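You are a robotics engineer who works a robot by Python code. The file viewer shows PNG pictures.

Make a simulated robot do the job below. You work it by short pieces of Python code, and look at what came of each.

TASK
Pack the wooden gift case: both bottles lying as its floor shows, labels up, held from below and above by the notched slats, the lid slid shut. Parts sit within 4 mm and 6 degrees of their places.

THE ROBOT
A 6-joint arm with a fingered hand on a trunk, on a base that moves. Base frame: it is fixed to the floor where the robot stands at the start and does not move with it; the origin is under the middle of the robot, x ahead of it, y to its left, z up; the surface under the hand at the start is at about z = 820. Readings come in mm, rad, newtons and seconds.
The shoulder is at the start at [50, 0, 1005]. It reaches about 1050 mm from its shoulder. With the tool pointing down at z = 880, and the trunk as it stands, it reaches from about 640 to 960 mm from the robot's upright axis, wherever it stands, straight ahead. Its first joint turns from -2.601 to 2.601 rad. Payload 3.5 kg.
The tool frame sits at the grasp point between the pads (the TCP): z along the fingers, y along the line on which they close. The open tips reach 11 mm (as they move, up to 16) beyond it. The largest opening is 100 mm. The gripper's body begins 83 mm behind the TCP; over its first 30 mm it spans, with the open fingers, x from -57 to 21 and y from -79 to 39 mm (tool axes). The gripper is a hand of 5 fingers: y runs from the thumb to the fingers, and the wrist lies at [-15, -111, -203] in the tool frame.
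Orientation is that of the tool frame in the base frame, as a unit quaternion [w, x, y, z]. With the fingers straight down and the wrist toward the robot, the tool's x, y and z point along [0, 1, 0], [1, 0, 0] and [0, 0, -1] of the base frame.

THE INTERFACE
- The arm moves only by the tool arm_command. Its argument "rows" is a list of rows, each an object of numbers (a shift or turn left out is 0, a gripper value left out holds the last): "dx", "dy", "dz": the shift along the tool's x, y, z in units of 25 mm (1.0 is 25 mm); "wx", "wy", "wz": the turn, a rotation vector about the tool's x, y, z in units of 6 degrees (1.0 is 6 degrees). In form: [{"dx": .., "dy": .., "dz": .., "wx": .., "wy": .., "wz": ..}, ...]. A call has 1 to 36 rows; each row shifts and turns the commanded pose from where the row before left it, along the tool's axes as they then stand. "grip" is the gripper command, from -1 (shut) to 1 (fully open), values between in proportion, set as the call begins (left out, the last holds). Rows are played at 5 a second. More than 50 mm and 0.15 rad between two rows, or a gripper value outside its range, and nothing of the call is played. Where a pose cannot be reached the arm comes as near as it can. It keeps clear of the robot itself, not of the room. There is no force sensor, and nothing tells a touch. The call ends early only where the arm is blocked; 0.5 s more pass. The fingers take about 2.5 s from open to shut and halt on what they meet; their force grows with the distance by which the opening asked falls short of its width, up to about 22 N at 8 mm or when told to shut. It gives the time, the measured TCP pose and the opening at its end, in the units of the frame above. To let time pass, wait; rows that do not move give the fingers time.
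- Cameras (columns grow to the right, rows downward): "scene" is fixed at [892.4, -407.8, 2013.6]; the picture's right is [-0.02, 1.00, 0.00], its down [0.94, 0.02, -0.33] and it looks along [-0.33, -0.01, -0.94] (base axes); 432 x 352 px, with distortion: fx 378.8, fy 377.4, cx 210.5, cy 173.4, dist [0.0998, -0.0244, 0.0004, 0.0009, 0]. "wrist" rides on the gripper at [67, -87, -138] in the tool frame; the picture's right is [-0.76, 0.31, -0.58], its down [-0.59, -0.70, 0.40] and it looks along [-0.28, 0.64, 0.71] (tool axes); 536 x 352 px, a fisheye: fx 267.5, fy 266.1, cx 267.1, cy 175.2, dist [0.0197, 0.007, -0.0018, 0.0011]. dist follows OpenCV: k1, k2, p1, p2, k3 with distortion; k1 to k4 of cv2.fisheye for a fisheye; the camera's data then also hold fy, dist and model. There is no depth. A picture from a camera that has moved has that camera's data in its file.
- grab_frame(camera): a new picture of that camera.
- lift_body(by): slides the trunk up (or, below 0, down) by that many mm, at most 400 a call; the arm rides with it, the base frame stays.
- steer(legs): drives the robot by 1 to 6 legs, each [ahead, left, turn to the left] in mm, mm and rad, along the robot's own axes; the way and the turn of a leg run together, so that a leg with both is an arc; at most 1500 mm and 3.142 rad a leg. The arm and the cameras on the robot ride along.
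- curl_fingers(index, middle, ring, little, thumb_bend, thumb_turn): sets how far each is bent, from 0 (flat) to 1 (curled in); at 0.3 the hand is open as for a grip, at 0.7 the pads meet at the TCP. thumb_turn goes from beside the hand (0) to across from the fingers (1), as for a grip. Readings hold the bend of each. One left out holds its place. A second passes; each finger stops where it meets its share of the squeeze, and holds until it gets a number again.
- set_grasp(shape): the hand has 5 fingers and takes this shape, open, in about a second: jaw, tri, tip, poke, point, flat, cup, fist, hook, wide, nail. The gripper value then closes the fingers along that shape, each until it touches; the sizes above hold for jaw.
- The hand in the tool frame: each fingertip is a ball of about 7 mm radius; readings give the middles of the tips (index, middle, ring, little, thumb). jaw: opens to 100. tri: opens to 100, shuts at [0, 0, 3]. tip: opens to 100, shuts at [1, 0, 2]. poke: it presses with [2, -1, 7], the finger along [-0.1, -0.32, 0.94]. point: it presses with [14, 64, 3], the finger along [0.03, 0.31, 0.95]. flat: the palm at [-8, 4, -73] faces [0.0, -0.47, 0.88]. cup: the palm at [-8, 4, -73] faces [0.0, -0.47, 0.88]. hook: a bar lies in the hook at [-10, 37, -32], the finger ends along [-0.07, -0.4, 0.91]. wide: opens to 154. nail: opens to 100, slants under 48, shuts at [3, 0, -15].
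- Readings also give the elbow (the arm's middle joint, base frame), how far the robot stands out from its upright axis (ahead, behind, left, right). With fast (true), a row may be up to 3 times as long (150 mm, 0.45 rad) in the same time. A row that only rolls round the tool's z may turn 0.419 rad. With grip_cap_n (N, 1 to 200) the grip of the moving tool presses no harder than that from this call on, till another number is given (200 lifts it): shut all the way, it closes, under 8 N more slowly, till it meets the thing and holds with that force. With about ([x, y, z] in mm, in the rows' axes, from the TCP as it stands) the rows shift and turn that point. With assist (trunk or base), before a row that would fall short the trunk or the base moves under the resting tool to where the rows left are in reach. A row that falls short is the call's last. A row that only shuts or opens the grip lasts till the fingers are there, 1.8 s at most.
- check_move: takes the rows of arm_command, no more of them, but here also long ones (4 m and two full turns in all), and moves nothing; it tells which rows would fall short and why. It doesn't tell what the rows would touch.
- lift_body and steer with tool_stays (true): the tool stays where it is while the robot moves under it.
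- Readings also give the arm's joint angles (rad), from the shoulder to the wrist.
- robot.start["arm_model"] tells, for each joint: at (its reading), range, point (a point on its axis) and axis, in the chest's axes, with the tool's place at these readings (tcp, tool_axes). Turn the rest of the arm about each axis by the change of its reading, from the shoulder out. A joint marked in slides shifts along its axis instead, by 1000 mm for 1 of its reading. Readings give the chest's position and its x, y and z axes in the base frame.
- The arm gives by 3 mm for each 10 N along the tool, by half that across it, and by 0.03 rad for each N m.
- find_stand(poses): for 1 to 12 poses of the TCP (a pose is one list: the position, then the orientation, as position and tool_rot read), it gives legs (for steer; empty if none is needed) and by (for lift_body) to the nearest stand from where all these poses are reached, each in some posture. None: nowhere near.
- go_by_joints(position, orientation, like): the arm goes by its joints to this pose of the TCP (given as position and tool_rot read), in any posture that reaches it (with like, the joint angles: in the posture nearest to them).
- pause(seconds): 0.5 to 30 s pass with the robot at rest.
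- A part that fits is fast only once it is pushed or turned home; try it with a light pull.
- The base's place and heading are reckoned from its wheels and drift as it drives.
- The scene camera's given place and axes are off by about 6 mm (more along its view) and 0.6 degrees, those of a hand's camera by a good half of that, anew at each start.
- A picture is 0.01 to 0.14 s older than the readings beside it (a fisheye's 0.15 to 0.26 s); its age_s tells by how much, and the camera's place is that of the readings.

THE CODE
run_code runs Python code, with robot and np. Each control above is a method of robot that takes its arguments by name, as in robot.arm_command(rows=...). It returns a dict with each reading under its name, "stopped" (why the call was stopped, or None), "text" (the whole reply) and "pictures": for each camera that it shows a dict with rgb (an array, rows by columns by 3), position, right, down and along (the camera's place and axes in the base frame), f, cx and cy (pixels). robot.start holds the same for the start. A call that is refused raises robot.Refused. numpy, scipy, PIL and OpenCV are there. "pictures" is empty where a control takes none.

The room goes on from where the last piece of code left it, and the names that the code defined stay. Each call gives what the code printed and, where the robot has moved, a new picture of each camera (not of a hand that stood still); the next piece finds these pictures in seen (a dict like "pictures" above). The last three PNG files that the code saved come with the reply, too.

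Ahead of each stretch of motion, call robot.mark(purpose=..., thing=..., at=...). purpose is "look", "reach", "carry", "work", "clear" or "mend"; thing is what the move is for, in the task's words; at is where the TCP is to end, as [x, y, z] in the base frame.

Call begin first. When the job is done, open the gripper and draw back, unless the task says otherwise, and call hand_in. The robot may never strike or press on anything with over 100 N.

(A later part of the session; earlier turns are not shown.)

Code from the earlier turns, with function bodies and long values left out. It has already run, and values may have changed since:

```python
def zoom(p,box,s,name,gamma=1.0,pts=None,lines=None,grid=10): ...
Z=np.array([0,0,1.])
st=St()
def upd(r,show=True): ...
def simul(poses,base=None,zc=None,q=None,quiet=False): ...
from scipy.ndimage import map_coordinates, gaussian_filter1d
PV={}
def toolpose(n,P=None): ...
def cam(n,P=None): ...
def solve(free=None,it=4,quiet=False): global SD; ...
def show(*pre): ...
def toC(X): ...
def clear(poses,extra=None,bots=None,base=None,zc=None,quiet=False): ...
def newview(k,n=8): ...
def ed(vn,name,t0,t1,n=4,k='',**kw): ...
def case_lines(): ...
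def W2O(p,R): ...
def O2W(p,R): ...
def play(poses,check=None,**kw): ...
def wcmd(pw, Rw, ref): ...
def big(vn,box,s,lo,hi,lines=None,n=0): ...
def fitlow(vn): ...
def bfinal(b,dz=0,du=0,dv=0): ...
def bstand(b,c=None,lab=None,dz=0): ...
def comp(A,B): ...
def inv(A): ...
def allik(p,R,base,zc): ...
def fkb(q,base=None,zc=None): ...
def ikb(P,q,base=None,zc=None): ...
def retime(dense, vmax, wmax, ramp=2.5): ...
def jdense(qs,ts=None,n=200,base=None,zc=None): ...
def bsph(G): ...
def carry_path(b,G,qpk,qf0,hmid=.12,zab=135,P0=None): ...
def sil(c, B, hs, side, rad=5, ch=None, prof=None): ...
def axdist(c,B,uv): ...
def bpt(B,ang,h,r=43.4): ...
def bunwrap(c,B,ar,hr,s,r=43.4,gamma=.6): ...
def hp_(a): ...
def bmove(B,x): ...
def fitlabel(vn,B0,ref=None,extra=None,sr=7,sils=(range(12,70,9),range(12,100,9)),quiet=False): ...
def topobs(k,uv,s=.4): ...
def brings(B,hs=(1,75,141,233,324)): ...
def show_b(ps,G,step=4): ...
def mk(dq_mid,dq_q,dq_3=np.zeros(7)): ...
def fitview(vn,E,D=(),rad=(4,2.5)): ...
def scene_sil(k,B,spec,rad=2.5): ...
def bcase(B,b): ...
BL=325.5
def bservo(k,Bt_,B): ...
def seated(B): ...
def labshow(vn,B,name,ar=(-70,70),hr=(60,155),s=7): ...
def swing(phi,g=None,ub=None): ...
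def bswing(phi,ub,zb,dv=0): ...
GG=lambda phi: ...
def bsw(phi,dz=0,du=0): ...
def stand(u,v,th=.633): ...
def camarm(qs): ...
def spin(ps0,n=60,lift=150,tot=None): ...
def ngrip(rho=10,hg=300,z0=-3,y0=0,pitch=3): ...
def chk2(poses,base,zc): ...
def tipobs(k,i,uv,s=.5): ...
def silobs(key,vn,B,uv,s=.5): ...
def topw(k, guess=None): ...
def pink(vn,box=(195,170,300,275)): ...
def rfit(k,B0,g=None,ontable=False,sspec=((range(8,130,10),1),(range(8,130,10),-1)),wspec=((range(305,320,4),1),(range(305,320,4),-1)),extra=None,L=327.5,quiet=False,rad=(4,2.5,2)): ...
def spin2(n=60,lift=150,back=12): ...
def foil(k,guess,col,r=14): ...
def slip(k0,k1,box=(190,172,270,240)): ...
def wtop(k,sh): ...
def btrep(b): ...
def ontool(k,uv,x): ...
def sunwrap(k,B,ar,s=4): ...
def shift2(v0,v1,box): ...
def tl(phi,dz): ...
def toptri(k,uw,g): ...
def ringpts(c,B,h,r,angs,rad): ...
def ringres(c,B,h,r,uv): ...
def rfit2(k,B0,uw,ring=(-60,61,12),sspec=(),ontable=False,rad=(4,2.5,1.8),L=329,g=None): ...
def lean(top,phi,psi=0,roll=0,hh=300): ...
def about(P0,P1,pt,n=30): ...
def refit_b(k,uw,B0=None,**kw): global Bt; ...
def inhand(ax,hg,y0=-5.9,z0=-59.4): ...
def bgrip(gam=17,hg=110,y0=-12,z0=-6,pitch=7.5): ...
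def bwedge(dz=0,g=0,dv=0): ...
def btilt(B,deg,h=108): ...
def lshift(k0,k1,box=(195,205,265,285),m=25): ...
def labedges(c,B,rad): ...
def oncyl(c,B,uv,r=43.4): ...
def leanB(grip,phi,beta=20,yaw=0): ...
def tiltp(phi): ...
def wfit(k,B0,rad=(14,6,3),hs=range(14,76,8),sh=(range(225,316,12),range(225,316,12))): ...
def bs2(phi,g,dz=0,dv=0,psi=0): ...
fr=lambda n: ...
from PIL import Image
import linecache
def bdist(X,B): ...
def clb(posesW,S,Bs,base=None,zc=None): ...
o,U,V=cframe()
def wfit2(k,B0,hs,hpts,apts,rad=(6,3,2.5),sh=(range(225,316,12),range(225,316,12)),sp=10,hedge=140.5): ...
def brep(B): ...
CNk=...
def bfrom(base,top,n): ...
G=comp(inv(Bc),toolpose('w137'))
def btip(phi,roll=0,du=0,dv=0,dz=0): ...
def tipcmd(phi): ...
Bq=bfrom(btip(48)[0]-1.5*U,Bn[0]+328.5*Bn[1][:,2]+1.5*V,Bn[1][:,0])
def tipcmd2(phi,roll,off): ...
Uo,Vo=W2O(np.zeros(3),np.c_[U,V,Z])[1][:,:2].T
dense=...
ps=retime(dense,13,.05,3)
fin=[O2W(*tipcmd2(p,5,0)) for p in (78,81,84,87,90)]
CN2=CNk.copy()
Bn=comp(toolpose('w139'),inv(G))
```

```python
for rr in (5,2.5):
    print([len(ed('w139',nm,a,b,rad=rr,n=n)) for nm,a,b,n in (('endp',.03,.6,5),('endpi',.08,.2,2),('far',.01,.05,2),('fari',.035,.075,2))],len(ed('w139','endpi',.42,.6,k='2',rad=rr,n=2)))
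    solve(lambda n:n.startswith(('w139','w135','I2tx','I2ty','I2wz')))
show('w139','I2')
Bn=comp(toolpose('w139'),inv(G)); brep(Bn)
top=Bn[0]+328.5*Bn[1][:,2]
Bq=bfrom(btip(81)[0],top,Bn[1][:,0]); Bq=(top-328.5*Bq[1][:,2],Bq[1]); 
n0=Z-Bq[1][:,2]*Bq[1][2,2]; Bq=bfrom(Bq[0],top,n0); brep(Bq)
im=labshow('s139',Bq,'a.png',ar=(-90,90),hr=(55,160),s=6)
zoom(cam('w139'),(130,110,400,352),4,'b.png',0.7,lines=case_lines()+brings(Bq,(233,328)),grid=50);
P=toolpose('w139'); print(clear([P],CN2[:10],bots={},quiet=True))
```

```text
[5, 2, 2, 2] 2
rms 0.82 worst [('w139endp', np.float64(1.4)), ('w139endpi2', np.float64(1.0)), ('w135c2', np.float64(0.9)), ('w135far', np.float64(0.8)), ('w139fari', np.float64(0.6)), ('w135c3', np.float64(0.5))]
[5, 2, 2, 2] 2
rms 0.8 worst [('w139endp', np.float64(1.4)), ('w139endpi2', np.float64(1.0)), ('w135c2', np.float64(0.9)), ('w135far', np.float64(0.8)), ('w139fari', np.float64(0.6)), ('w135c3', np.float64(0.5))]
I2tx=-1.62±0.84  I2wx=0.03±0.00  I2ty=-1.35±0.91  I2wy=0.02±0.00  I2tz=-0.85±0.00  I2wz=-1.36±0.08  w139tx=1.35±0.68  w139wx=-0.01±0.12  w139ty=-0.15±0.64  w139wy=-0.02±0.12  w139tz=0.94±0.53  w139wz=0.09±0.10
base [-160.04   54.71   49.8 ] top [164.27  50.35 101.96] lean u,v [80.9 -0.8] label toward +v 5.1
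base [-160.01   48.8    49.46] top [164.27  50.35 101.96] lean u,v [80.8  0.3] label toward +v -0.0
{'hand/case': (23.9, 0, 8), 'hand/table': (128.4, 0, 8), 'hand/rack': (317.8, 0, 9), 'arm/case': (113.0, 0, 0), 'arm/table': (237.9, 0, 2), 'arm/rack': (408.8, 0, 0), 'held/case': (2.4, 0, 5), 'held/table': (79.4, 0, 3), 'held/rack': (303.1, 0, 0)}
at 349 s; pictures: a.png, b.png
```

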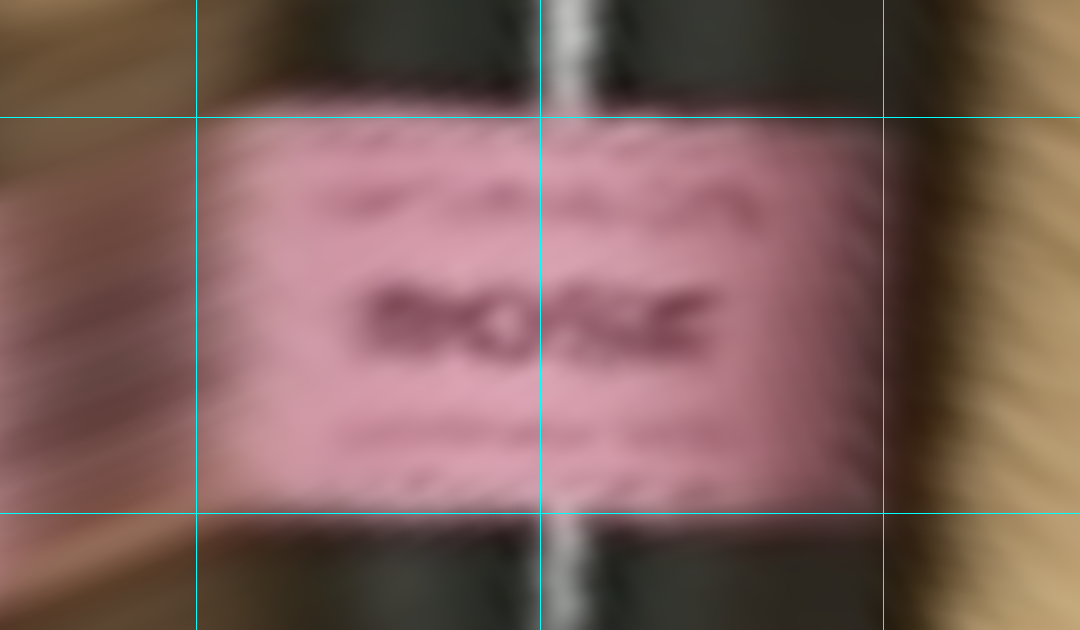

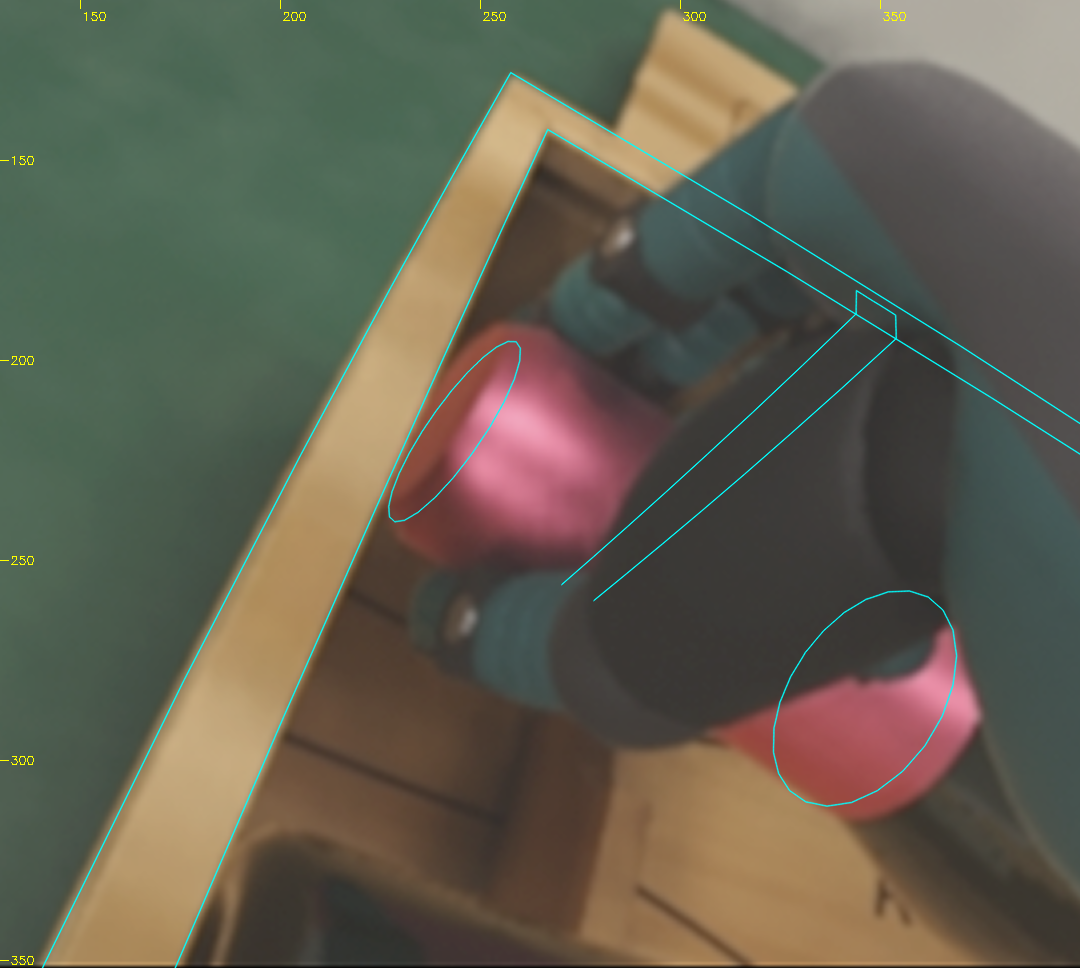

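```python
dense=[tipcmd2(p,5,np.array([0,0,.5])+Vo*np.interp(p,[81,83.5],[.5,-2])+Uo*np.interp(p,[81,85],[0,-1.8])+Z*np.interp(p,[86,90],[0,-1.])) for p in np.linspace(81,90,37)]
ps=retime(dense,np.interp(np.arange(37),[0,20,36],[7,6,3]),.03,2); simul(ps)
robot.mark(purpose='carry',thing='rosé bottle',at=ps[-1][0].tolist())
play(ps)
newview(140)
Bn=comp(toolpose('w140'),inv(G)); brep(Bn)
print('case',shift2('s139','s140',(85,160,100,180)))
zoom(cam('s140'),(90,110,230,230),8,'b.png',gamma=.7,grid=20,lines=brings(bfinal('rose',-.5,-1),(4,75,141,215,329)));
zoom(cam('w140'),(0,0,536,352),2.3,'a.png',0.7,lines=case_lines()+brings(Bn,(233,328)),grid=50);
```

```text
n 12 min margins [1.33 0.63 9.   0.36 2.28 1.35 2.47] min|q6| 0.53 end q [ 1.19  1.29  0.    0.09  0.41 -0.53 -0.49] max step [0.01 0.01 0.   0.   0.02 0.01 0.01]
t 352.3 stopped None pos [ 579.2 -439.4  874.4] err [-1.42 -0.41  2.6 ] rot err deg [-0.11  0.13  0.4 ] gap 35.4
 q [1.187, 1.295, 0.0, 0.089, 0.412, -0.538, -0.492] chest [-78.5, -178.7, 1209.3] base [-80.4, -175.6, 0.665]
 tips [[7.0, 29.1, 5.1], [-10.8, 26.2, 7.2], [-28.9, 26.8, 1.3], [-31.3, -19.1, -54.8], [-1.5, -20.9, 5.6]] bend [0.5, 0.53, 0.53, 1.0, 0.67, 1.0]
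base [-164.99   48.13   58.49] top [163.5   45.8   57.91] lean u,v [90.1 -0.4] label toward +v 5.1
case (array([0., 0.]), 0.997)
at 352 s; pictures: scene, wrist, b.png, a.png
```

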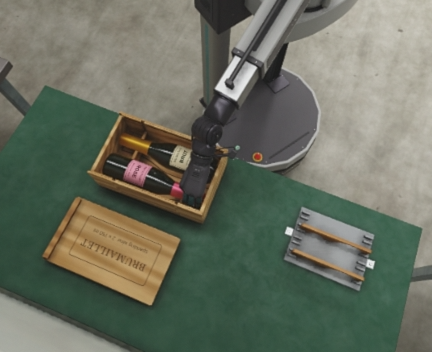

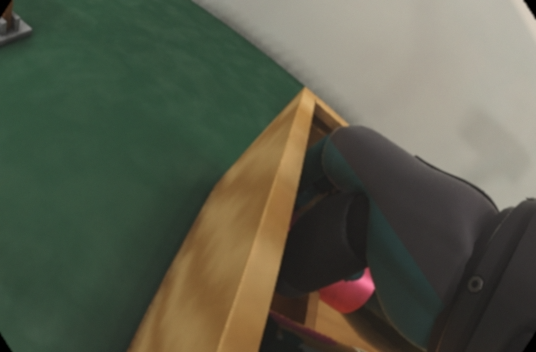

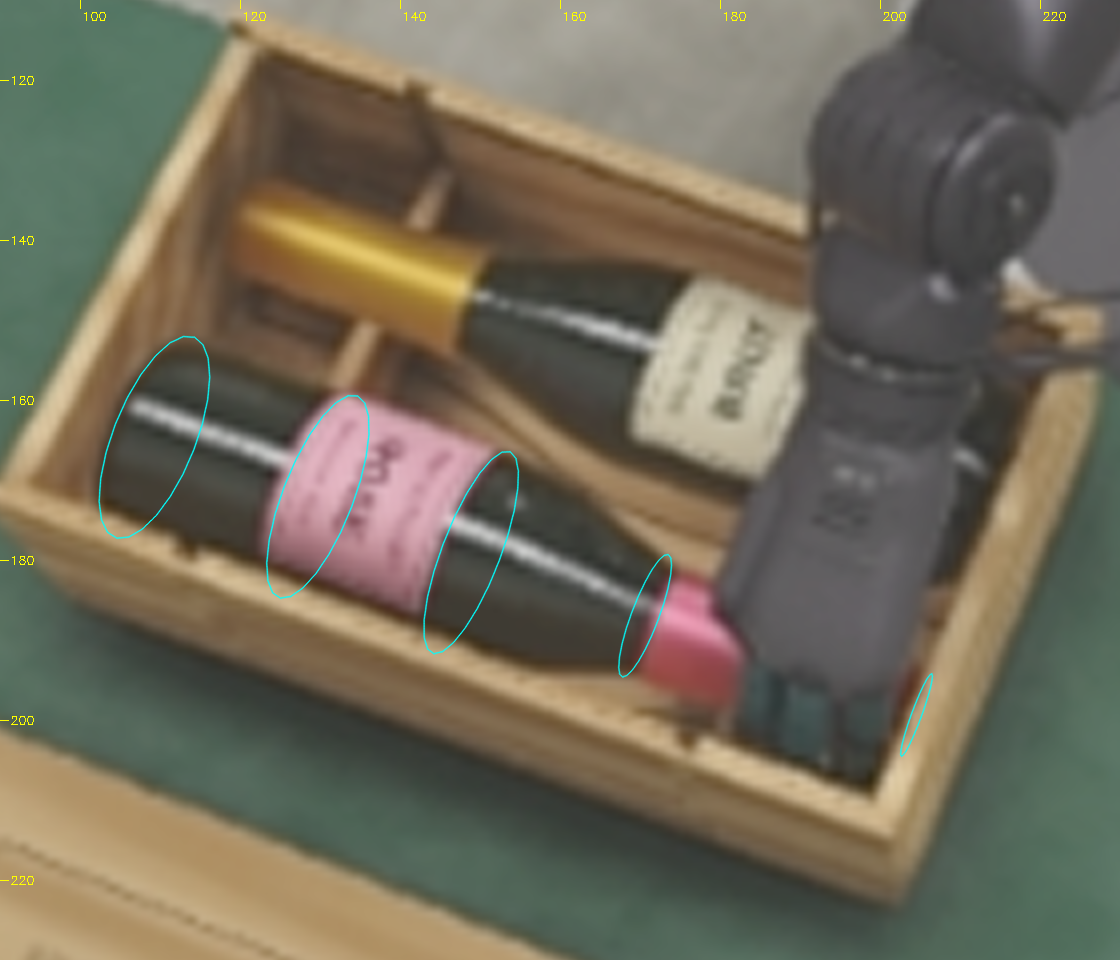

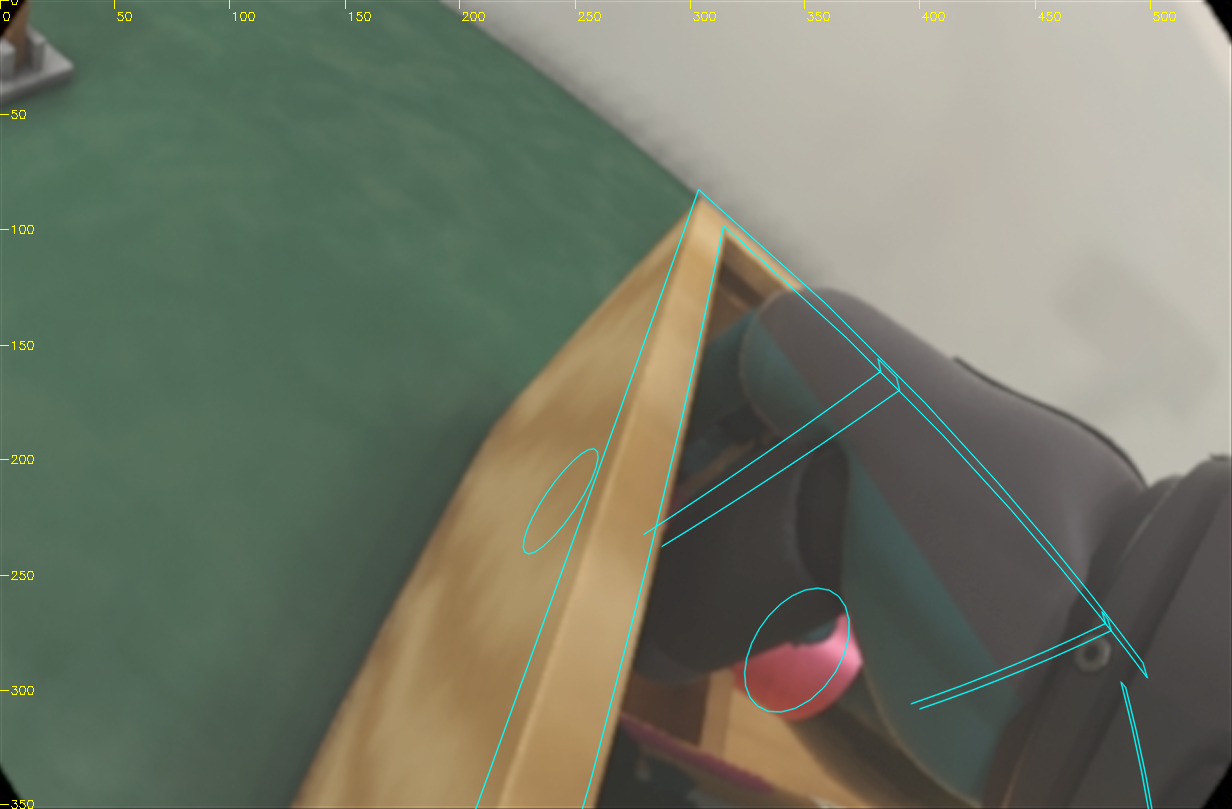

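```python
for rr in (6,2.5):
    print([len(ed('w140',nm,a,b,rad=rr,n=n,k=k)) for nm,a,b,n,k in (('endpi',.08,.55,5,''),('far',.01,.05,2,''),('fari',.035,.07,2,''))])
    solve(lambda n:n.startswith(('w140','w139','w135','I2tx','I2ty','I2wz')))
Bn=comp(toolpose('w140'),inv(G)); brep(Bn)
def labmeas(vn,B,s=6):
    im=bunwrap(cam(vn),B,(-40,50),(55,160),s,gamma=1).astype(float); R=im[...,0]; out=[]
    for a0,a1 in ((-35,-10),(15,45)):
        pr=R[:,int((a0+40)*s):int((a1+40)*s)].mean(1); g=gaussian_filter1d(pr,6,order=1); h=160-np.arange(len(pr))/s
        out+=[h[np.argmax(np.where(np.abs(h-140)<10,g,-9))],h[np.argmin(np.where(np.abs(h-75)<10,g,9))]]
    return np.round(out,1),np.mean(out)-107.5
a=labshow('s140',bfinal('rose',-.5),'a.png',ar=(-90,90),hr=(55,160),s=5); b=labshow('s138' if False else 's135',bfinal('brut',-.5),'a.png',ar=(-90,90),hr=(55,160),s=5)
Image.fromarray(np.vstack([a,b])).save('a.png')
print(labmeas('s140',bfinal('rose',-.5)),labmeas('s135',bfinal('brut',-.5)),toC(bfinal('brut')[0]),toC(bfinal('rose')[0]),BL)
```

```text
[5, 2, 2]
rms 0.71 worst [('w139endp', np.float64(1.4)), ('w139endpi2', np.float64(1.0)), ('w135c2', np.float64(0.9)), ('w135far', np.float64(0.8)), ('w135c3', np.float64(0.6)), ('w139fari', np.float64(0.5))]
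[5, 2, 2]
rms 0.71 worst [('w139endp', np.float64(1.4)), ('w139endpi2', np.float64(1.0)), ('w135c2', np.float64(0.9)), ('w135far', np.float64(0.8)), ('w135c3', np.float64(0.6)), ('w139fari', np.float64(0.5))]
base [-163.36   48.98   59.78] top [165.13  46.85  59.07] lean u,v [90.1 -0.4] label toward +v 5.0
(array([139.5,  72. , 139. ,  71.8]), np.float64(-1.9166666666666714)) (array([141.2,  74. , 140.8,  73.7]), np.float64(-0.0833333333333286)) [163.38 -48.8   57.6 ] [-162.12   48.8    57.6 ] 325.5
at 352 s; pictures: a.png
```

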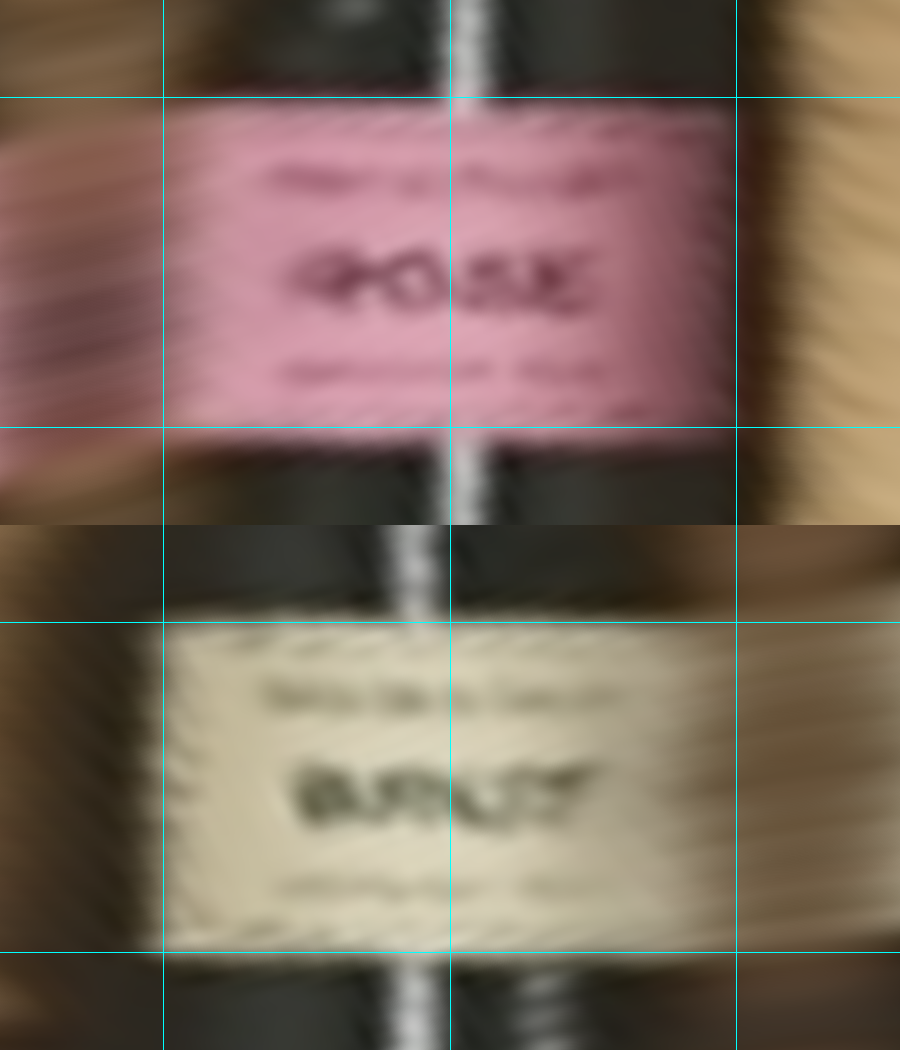

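```python
robot.mark(purpose='clear',thing='rosé bottle',at=(st.cp+100*Z).tolist())
upd(robot.curl_fingers(index=.47,middle=.48,ring=.48,little=1,thumb_bend=.5,thumb_turn=1))
newview(141)
print(labmeas('s141',bfinal('rose',-.5)),'label shift',shift2('s140','s141',(124,158,150,185)),'case',shift2('s140','s141',(85,160,100,180)))
labshow('s141',bfinal('rose',-.5),'a.png',ar=(-90,90),hr=(55,160),s=5);
```

```text
t 353.6 stopped None pos [ 578.5 -440.6  872.7] err [-2.12 -1.61  0.9 ] rot err deg [0.01 0.2  0.09] gap 49.5
 q [1.189, 1.293, 0.0, 0.091, 0.407, -0.538, -0.487] chest [-78.6, -179.0, 1209.3] base [-80.5, -175.6, 0.665]
 tips [[7.1, 31.6, 3.6], [-10.5, 32.0, 7.3], [-28.7, 34.6, 2.3], [-31.3, -19.1, -54.8], [0.4, -32.0, 4.0]] bend [0.49, 0.49, 0.48, 1.0, 0.54, 1.0]
(array([139.5,  72.3, 139.3,  72.3]), np.float64(-1.6250000000000142)) label shift (array([ 0.1, -0.1]), 0.996) case (array([0.1, 0. ]), 0.997)
at 354 s; pictures: scene, wrist, a.png
```

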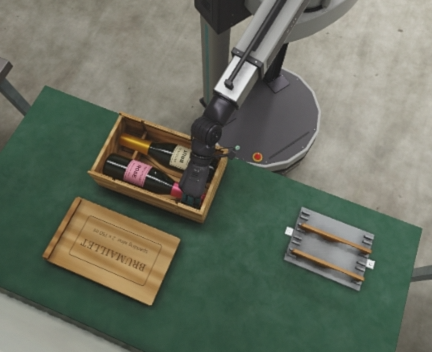

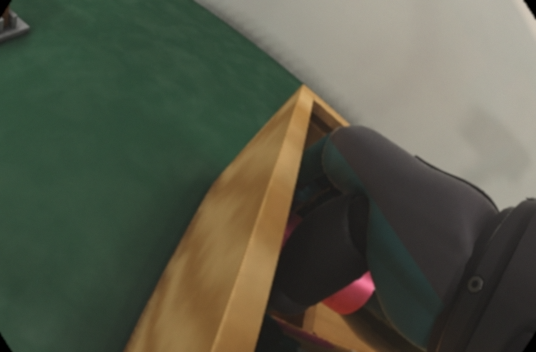

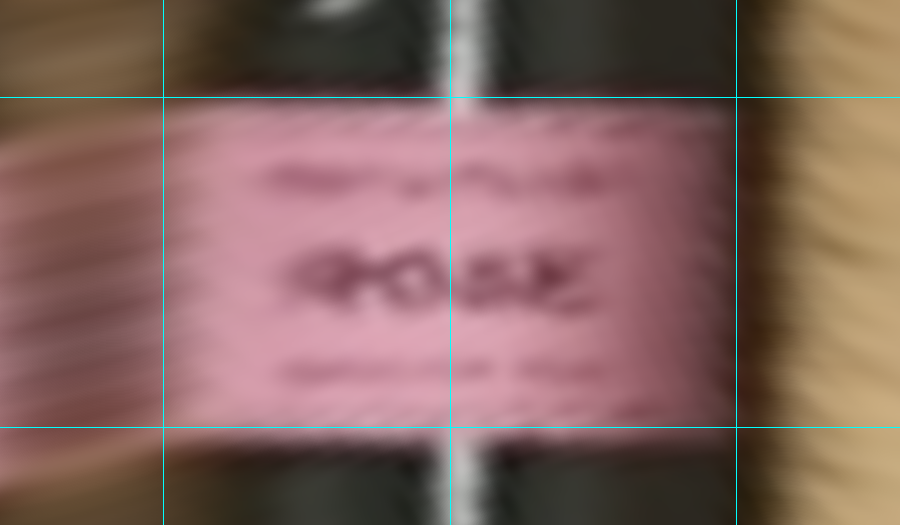

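```python
def src(name):
    best=None
    for k in sorted([k for k in linecache.cache if k.startswith('code')],key=lambda s:int(s[4:])):
        L=''.join(linecache.cache[k][2]).split('\n')
        for i,l in enumerate(L):
            if l.startswith('def %s('%name) or l.startswith(name+'=lambda'):
                j=i+1
                while j<len(L) and L[j].startswith((' ','\t')): j+=1
                best='\n'.join(L[i:j])
    return best
for n in 'F SL rackR slat_lines tie objpose servo near_target far_target end_target slat_at fitA fitA2 fitcase refit ingroove hscene hedges track A_edges B_edges gedge dk'.split(): print(src(n))
show('sl_','s0','s1_','s2','s3_','rk_'); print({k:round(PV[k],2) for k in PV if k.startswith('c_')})
```

```text
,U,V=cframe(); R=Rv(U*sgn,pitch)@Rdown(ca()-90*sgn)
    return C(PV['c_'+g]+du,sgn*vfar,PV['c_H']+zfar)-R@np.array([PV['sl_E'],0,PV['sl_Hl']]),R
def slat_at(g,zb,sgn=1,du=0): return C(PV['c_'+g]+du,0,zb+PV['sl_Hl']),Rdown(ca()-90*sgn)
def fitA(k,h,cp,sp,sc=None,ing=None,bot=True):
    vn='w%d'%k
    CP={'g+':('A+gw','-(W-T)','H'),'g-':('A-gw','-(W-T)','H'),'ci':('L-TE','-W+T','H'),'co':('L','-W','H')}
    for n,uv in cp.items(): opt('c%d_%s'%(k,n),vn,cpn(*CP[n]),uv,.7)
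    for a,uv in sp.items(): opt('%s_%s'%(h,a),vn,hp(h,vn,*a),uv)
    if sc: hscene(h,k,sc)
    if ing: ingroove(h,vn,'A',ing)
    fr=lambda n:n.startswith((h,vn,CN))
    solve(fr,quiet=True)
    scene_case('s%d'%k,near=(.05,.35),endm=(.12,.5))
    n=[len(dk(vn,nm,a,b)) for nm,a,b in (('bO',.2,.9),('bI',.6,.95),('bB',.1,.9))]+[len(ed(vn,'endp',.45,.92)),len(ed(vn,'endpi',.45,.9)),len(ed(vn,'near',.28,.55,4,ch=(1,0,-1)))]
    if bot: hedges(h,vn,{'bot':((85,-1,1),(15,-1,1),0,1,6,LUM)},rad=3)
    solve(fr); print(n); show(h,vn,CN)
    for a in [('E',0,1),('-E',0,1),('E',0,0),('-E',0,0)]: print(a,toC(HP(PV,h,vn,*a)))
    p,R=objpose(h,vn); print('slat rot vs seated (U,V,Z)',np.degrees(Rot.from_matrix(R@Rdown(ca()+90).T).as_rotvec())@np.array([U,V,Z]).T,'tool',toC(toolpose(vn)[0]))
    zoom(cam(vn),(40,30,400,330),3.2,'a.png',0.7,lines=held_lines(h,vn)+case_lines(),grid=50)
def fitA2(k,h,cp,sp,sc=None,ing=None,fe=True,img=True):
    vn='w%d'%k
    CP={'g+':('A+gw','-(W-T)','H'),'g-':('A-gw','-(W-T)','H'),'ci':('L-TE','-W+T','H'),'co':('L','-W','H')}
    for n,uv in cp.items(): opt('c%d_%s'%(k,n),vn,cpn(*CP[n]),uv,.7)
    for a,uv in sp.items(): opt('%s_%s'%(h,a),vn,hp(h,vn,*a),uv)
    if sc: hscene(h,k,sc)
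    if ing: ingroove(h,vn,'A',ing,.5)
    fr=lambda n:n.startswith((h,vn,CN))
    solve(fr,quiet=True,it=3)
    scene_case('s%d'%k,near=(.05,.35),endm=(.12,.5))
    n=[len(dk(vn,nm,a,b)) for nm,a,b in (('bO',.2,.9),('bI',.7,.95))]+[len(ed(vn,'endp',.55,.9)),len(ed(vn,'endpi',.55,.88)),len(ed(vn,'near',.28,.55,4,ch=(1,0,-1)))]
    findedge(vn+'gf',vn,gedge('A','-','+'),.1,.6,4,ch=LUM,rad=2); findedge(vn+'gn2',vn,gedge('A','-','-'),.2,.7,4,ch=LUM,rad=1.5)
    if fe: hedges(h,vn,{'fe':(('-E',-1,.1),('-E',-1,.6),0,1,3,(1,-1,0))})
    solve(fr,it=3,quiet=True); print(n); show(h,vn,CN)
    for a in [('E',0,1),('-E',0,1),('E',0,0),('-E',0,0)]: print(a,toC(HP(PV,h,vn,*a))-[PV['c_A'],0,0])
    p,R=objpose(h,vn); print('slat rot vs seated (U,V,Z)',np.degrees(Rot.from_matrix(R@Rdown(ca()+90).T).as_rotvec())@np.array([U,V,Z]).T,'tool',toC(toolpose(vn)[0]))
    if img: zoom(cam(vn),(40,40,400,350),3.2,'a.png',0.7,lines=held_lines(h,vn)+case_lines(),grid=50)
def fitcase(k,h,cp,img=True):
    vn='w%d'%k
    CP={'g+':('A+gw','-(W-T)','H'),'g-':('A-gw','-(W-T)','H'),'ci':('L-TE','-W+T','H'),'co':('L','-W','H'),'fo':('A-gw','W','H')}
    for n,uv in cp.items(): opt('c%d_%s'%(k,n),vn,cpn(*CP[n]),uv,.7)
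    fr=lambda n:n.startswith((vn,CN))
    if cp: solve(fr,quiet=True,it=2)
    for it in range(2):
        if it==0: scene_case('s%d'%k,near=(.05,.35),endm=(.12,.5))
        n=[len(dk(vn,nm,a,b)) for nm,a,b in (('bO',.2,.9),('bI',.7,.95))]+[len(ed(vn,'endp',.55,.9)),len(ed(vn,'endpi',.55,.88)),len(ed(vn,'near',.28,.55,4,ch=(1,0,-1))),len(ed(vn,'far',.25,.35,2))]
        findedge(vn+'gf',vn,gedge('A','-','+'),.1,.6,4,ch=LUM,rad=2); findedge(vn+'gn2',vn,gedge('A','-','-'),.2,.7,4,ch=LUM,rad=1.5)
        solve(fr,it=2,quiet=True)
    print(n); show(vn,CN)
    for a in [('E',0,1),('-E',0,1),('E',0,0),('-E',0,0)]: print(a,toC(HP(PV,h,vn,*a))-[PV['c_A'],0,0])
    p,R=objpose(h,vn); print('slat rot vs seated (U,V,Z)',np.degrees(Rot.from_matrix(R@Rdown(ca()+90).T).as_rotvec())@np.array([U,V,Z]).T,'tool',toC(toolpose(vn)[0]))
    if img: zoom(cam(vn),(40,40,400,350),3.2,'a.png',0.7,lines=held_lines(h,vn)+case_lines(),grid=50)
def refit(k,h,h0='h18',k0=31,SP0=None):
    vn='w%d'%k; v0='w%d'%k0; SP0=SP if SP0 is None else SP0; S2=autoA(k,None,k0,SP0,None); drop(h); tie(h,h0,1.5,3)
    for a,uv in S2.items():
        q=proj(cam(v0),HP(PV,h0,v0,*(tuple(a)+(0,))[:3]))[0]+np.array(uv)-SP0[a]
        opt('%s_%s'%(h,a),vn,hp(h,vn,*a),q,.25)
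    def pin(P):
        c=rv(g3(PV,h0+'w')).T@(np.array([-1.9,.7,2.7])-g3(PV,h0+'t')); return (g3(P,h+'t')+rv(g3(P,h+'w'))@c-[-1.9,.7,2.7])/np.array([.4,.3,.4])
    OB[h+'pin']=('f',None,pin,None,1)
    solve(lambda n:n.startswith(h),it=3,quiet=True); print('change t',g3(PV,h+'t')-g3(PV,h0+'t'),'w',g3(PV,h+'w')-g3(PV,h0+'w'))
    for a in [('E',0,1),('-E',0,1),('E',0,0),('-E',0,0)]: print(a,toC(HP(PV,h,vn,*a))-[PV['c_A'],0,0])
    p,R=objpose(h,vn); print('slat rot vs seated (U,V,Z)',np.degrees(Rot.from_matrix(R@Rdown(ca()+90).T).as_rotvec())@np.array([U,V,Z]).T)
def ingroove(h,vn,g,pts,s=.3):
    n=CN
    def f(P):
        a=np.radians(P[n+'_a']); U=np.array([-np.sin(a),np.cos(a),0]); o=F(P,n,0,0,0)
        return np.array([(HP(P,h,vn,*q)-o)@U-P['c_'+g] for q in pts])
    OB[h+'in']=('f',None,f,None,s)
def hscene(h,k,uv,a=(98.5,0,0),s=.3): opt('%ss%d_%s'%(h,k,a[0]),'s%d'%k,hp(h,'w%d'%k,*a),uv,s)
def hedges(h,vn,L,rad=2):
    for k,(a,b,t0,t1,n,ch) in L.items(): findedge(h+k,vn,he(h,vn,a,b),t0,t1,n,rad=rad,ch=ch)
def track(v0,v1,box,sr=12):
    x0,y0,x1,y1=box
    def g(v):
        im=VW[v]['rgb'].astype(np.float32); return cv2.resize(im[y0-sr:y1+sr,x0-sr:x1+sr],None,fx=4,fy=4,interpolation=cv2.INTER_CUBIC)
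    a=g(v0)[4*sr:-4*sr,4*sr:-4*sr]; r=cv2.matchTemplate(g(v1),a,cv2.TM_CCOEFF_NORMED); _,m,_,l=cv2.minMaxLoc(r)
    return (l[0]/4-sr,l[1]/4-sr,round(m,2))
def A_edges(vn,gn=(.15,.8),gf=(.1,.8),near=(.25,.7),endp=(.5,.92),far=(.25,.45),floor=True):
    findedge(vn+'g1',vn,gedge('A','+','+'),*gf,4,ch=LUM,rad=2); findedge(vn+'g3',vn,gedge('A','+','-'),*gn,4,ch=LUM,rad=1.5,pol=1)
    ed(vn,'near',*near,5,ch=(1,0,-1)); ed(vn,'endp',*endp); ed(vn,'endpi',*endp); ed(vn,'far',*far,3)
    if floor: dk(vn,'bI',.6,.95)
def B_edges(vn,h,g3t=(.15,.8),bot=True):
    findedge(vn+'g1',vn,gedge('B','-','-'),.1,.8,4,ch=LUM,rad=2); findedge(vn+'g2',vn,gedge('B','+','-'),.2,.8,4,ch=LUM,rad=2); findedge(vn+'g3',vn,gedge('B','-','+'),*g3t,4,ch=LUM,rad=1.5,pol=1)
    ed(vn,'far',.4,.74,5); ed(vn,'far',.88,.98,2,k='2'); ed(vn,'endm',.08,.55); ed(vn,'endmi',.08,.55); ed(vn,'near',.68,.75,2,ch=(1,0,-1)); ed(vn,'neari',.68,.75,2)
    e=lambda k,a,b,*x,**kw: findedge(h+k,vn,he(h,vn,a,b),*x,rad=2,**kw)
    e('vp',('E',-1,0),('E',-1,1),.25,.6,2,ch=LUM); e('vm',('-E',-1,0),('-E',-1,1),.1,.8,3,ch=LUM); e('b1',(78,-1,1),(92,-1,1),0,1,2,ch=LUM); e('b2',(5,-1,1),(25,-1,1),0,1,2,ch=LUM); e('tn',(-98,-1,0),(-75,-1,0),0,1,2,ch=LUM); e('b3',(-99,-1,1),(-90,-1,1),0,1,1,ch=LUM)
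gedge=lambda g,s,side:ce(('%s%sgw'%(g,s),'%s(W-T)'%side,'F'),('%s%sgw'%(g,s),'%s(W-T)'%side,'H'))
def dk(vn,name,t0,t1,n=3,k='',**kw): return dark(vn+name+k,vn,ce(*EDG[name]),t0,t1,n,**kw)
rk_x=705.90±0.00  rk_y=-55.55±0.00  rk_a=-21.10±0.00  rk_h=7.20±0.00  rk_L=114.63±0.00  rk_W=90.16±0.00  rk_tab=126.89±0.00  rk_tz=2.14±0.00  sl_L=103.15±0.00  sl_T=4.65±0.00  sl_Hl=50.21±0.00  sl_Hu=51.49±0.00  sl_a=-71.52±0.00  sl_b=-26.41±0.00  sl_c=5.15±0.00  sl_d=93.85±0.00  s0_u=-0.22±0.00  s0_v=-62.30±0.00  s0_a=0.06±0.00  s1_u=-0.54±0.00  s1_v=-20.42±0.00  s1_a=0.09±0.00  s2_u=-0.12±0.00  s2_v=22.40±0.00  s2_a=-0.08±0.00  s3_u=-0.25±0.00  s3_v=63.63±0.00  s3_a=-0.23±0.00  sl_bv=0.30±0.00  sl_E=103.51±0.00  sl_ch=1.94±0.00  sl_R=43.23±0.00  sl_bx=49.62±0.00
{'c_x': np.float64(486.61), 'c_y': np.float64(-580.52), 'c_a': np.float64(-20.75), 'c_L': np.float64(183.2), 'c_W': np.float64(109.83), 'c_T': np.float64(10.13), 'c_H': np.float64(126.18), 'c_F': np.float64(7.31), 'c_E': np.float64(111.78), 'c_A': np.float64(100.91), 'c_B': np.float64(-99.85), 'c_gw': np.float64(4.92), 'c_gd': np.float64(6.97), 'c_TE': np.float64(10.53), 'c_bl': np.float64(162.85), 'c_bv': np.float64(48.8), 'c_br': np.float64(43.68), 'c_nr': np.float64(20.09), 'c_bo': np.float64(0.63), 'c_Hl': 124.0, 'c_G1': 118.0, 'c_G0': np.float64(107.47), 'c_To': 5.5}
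at 354 s; pictures: none, as the robot has not moved
```

```python
for n in 'F SL rackR slat_lines tie objpose servo near_target far_target end_target'.split(): print(src(n))
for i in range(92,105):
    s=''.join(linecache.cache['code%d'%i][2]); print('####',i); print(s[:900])
```

```text
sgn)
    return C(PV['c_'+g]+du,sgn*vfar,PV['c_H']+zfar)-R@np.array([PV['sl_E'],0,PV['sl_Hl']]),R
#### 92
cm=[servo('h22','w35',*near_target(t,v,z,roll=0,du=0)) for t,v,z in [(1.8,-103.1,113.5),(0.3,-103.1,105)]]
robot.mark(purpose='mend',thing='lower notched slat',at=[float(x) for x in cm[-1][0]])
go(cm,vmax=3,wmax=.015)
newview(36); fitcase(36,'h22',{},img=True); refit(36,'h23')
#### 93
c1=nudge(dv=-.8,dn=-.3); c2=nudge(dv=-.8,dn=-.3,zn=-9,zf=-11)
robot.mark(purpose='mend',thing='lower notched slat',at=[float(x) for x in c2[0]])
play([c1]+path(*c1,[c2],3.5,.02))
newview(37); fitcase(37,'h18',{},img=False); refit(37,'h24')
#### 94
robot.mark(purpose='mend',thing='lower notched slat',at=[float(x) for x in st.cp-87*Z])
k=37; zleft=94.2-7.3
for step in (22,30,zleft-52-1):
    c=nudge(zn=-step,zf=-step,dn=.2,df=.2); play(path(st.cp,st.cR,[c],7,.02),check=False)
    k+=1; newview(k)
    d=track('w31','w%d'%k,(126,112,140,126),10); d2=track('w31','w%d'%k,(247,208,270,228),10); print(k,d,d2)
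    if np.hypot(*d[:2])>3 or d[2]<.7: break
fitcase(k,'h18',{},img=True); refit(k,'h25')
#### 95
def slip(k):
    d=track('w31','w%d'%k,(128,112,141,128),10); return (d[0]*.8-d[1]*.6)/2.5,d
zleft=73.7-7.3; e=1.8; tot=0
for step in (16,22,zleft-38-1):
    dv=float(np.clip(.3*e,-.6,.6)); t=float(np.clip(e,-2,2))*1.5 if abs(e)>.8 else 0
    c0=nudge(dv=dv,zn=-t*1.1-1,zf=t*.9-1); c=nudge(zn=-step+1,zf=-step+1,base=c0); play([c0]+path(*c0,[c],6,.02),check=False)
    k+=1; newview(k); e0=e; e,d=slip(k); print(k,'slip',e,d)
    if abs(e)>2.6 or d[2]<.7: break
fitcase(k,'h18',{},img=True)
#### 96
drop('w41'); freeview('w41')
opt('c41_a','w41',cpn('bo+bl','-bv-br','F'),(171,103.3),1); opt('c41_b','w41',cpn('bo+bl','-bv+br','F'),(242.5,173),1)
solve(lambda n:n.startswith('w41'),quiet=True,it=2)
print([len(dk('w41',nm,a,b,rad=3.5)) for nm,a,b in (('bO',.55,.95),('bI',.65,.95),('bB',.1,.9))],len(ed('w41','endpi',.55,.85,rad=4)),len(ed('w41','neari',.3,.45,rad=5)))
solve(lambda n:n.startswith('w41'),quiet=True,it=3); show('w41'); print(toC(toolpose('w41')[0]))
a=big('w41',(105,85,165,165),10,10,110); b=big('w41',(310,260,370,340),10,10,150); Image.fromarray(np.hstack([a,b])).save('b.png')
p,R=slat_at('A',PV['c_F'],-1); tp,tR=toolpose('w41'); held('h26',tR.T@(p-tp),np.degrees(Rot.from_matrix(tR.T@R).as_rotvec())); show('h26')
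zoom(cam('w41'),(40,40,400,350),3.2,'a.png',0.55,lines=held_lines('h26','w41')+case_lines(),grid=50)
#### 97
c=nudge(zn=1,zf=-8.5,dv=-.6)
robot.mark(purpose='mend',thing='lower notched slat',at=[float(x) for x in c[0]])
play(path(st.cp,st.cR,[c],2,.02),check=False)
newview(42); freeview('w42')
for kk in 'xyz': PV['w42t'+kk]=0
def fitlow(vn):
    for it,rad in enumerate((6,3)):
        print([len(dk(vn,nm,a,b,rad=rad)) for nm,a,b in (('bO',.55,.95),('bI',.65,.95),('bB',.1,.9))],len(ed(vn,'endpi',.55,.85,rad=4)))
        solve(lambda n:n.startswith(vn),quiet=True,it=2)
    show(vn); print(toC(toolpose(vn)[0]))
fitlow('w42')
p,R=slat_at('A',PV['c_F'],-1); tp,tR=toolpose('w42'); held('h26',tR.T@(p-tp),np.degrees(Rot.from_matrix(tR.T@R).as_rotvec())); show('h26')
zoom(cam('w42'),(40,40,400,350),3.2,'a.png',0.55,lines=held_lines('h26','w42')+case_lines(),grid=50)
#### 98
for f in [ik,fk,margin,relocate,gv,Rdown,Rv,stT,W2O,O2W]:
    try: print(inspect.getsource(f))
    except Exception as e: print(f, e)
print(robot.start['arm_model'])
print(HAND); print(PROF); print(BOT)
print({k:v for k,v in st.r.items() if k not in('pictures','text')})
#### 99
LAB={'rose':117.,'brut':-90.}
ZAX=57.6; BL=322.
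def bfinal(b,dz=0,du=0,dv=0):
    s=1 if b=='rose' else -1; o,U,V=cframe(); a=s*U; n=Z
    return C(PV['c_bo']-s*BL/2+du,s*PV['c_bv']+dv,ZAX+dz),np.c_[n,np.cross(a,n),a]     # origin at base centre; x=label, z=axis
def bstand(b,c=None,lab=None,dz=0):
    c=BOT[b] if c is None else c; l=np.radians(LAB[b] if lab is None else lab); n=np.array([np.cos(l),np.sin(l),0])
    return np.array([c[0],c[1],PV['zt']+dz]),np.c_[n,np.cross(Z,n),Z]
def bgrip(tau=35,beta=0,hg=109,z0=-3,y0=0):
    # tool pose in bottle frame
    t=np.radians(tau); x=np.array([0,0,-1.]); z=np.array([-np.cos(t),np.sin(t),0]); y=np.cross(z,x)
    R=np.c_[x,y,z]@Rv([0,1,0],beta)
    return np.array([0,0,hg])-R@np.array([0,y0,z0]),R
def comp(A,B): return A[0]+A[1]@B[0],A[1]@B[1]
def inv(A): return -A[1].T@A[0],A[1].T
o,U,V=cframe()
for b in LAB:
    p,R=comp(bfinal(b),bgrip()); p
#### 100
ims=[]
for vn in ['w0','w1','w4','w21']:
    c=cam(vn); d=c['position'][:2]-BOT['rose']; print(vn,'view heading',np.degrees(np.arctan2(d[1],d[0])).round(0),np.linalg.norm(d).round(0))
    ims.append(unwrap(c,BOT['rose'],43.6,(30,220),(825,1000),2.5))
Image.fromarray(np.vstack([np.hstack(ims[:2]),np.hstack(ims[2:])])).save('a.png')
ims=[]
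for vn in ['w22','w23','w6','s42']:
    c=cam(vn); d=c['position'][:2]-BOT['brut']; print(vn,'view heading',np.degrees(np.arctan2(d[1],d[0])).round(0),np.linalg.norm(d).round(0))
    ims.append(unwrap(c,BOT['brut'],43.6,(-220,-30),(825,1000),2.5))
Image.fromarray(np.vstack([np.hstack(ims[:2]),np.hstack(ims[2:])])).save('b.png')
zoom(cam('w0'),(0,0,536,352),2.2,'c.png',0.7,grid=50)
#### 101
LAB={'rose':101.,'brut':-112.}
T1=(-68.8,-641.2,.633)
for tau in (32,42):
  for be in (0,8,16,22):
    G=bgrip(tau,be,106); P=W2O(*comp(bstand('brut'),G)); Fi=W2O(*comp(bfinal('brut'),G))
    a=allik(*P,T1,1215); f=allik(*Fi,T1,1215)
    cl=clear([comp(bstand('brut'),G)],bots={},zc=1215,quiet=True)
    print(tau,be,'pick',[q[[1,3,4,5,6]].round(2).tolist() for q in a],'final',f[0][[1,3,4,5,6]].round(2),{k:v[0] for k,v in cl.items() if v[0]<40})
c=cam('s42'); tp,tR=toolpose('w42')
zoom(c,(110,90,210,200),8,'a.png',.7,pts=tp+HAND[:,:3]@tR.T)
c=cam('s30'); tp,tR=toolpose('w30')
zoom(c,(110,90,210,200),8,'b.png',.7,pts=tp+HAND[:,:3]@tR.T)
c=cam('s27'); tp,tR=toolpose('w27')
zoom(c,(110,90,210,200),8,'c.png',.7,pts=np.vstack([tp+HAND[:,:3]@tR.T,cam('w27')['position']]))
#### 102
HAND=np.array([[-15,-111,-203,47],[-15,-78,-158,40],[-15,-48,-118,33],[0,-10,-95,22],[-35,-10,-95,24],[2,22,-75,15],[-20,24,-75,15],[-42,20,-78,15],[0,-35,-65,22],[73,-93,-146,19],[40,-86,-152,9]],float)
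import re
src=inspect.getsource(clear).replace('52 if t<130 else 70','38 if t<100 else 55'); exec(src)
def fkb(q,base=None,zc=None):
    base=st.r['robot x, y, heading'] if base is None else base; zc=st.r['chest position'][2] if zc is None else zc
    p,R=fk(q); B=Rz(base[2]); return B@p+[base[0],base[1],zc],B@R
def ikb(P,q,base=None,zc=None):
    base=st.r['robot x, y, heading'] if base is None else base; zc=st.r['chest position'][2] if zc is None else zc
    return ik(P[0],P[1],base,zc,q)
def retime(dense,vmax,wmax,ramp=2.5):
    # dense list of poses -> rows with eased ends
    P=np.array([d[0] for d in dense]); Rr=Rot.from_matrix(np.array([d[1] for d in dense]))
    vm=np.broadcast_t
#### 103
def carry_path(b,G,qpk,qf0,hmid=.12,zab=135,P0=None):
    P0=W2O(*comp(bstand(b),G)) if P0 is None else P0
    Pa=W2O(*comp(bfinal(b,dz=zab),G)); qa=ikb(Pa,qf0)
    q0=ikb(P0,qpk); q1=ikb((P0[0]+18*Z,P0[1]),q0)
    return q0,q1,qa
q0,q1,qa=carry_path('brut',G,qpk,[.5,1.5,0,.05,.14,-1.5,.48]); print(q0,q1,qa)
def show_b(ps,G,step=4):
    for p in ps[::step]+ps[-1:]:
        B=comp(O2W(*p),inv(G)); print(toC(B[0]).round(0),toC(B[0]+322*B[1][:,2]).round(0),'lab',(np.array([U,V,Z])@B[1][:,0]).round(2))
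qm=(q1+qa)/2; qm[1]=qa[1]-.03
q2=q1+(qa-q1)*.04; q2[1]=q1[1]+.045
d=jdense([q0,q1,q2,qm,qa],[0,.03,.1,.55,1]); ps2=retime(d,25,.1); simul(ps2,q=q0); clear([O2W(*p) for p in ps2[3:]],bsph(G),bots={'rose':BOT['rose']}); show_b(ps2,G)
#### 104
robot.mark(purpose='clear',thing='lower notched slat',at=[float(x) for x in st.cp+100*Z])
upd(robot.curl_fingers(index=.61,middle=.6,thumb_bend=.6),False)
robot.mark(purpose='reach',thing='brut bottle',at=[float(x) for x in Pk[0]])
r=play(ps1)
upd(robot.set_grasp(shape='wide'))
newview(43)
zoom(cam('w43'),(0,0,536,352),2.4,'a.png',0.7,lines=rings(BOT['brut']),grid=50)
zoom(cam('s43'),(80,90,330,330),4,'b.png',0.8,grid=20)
at 354 s; pictures: none, as the robot has not moved
```

```python
for n in 'F SL rackR slat_lines tie objpose servo near_target far_target end_target freeview scene_case dark Rdown ca C toC cframe stand leg_to'.split(): print(src(n))
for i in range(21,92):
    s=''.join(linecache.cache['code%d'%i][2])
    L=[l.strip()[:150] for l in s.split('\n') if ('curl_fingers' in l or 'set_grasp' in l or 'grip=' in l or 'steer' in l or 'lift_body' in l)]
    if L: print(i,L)
```

```text
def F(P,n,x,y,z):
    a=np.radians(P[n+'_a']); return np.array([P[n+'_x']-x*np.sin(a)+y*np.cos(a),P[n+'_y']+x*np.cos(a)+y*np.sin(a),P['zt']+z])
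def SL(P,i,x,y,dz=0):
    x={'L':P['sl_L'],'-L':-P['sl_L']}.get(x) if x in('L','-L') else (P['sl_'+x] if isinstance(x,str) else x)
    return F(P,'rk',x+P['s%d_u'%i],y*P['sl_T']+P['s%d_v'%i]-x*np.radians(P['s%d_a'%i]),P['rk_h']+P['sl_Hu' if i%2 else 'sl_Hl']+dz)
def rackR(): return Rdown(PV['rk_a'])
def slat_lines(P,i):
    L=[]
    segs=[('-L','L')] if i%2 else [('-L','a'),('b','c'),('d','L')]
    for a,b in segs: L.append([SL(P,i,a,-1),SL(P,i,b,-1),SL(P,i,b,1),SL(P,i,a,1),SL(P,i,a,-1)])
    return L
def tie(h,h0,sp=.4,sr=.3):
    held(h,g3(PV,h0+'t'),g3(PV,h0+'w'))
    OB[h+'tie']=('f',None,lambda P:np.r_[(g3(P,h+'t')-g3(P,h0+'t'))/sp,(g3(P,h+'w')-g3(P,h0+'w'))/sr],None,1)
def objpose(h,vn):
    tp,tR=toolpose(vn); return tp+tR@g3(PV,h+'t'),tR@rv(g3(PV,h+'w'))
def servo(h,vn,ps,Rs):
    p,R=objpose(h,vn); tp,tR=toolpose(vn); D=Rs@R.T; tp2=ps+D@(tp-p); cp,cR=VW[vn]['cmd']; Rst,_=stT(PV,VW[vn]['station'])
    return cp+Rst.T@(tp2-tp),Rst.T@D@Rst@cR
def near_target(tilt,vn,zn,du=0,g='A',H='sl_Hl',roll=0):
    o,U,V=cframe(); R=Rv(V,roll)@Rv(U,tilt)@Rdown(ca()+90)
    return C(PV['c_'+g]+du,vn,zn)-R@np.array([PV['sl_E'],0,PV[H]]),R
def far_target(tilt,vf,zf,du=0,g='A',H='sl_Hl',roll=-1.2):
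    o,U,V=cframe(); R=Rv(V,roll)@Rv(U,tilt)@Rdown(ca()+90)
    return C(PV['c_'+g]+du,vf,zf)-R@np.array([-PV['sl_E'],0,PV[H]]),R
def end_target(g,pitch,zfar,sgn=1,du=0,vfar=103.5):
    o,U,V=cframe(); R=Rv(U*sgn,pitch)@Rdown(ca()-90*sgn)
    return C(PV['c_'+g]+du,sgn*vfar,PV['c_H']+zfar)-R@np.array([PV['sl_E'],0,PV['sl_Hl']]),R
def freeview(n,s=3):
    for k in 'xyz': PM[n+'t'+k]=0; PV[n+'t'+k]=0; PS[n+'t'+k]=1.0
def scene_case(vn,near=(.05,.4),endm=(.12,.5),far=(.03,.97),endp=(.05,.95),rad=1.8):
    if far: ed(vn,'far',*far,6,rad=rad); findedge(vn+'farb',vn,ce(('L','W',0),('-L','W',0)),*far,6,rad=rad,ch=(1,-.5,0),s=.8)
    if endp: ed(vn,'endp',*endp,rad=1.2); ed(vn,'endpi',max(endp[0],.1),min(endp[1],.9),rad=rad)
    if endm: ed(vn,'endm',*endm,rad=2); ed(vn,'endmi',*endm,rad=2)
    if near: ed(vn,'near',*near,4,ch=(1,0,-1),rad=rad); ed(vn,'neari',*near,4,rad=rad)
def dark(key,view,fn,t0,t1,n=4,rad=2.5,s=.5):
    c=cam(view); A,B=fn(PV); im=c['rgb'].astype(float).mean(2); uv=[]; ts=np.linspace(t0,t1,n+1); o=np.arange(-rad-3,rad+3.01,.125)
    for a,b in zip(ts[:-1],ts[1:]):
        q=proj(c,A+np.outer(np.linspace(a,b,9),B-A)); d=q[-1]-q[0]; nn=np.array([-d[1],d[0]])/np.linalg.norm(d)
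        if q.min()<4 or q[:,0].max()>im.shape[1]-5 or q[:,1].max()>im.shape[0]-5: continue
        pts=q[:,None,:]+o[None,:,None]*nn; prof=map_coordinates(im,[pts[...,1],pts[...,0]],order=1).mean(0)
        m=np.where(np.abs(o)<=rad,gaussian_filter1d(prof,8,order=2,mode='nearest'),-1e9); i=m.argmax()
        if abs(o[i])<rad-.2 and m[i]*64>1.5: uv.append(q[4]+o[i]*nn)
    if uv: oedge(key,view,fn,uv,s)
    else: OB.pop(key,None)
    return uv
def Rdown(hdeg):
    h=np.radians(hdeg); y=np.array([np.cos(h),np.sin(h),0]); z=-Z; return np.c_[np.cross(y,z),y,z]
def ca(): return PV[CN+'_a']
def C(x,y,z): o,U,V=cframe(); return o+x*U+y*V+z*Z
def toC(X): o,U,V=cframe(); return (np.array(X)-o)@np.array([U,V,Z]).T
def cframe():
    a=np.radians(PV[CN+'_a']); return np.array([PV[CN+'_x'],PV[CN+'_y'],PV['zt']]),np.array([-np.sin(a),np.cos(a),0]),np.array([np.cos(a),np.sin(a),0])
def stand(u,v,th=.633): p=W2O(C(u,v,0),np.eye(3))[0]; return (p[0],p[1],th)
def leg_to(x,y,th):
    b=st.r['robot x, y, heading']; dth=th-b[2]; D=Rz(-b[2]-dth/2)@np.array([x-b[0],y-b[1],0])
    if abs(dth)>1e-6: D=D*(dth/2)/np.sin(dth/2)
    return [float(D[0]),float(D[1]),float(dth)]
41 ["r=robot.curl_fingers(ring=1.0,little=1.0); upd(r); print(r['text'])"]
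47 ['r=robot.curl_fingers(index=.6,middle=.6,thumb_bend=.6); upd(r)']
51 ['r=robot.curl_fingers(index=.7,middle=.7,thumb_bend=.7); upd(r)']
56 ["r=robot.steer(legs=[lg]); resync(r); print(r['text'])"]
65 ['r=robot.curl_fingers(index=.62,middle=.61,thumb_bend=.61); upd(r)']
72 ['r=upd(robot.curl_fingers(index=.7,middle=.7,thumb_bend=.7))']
at 354 s; pictures: none, as the robot has not moved
```

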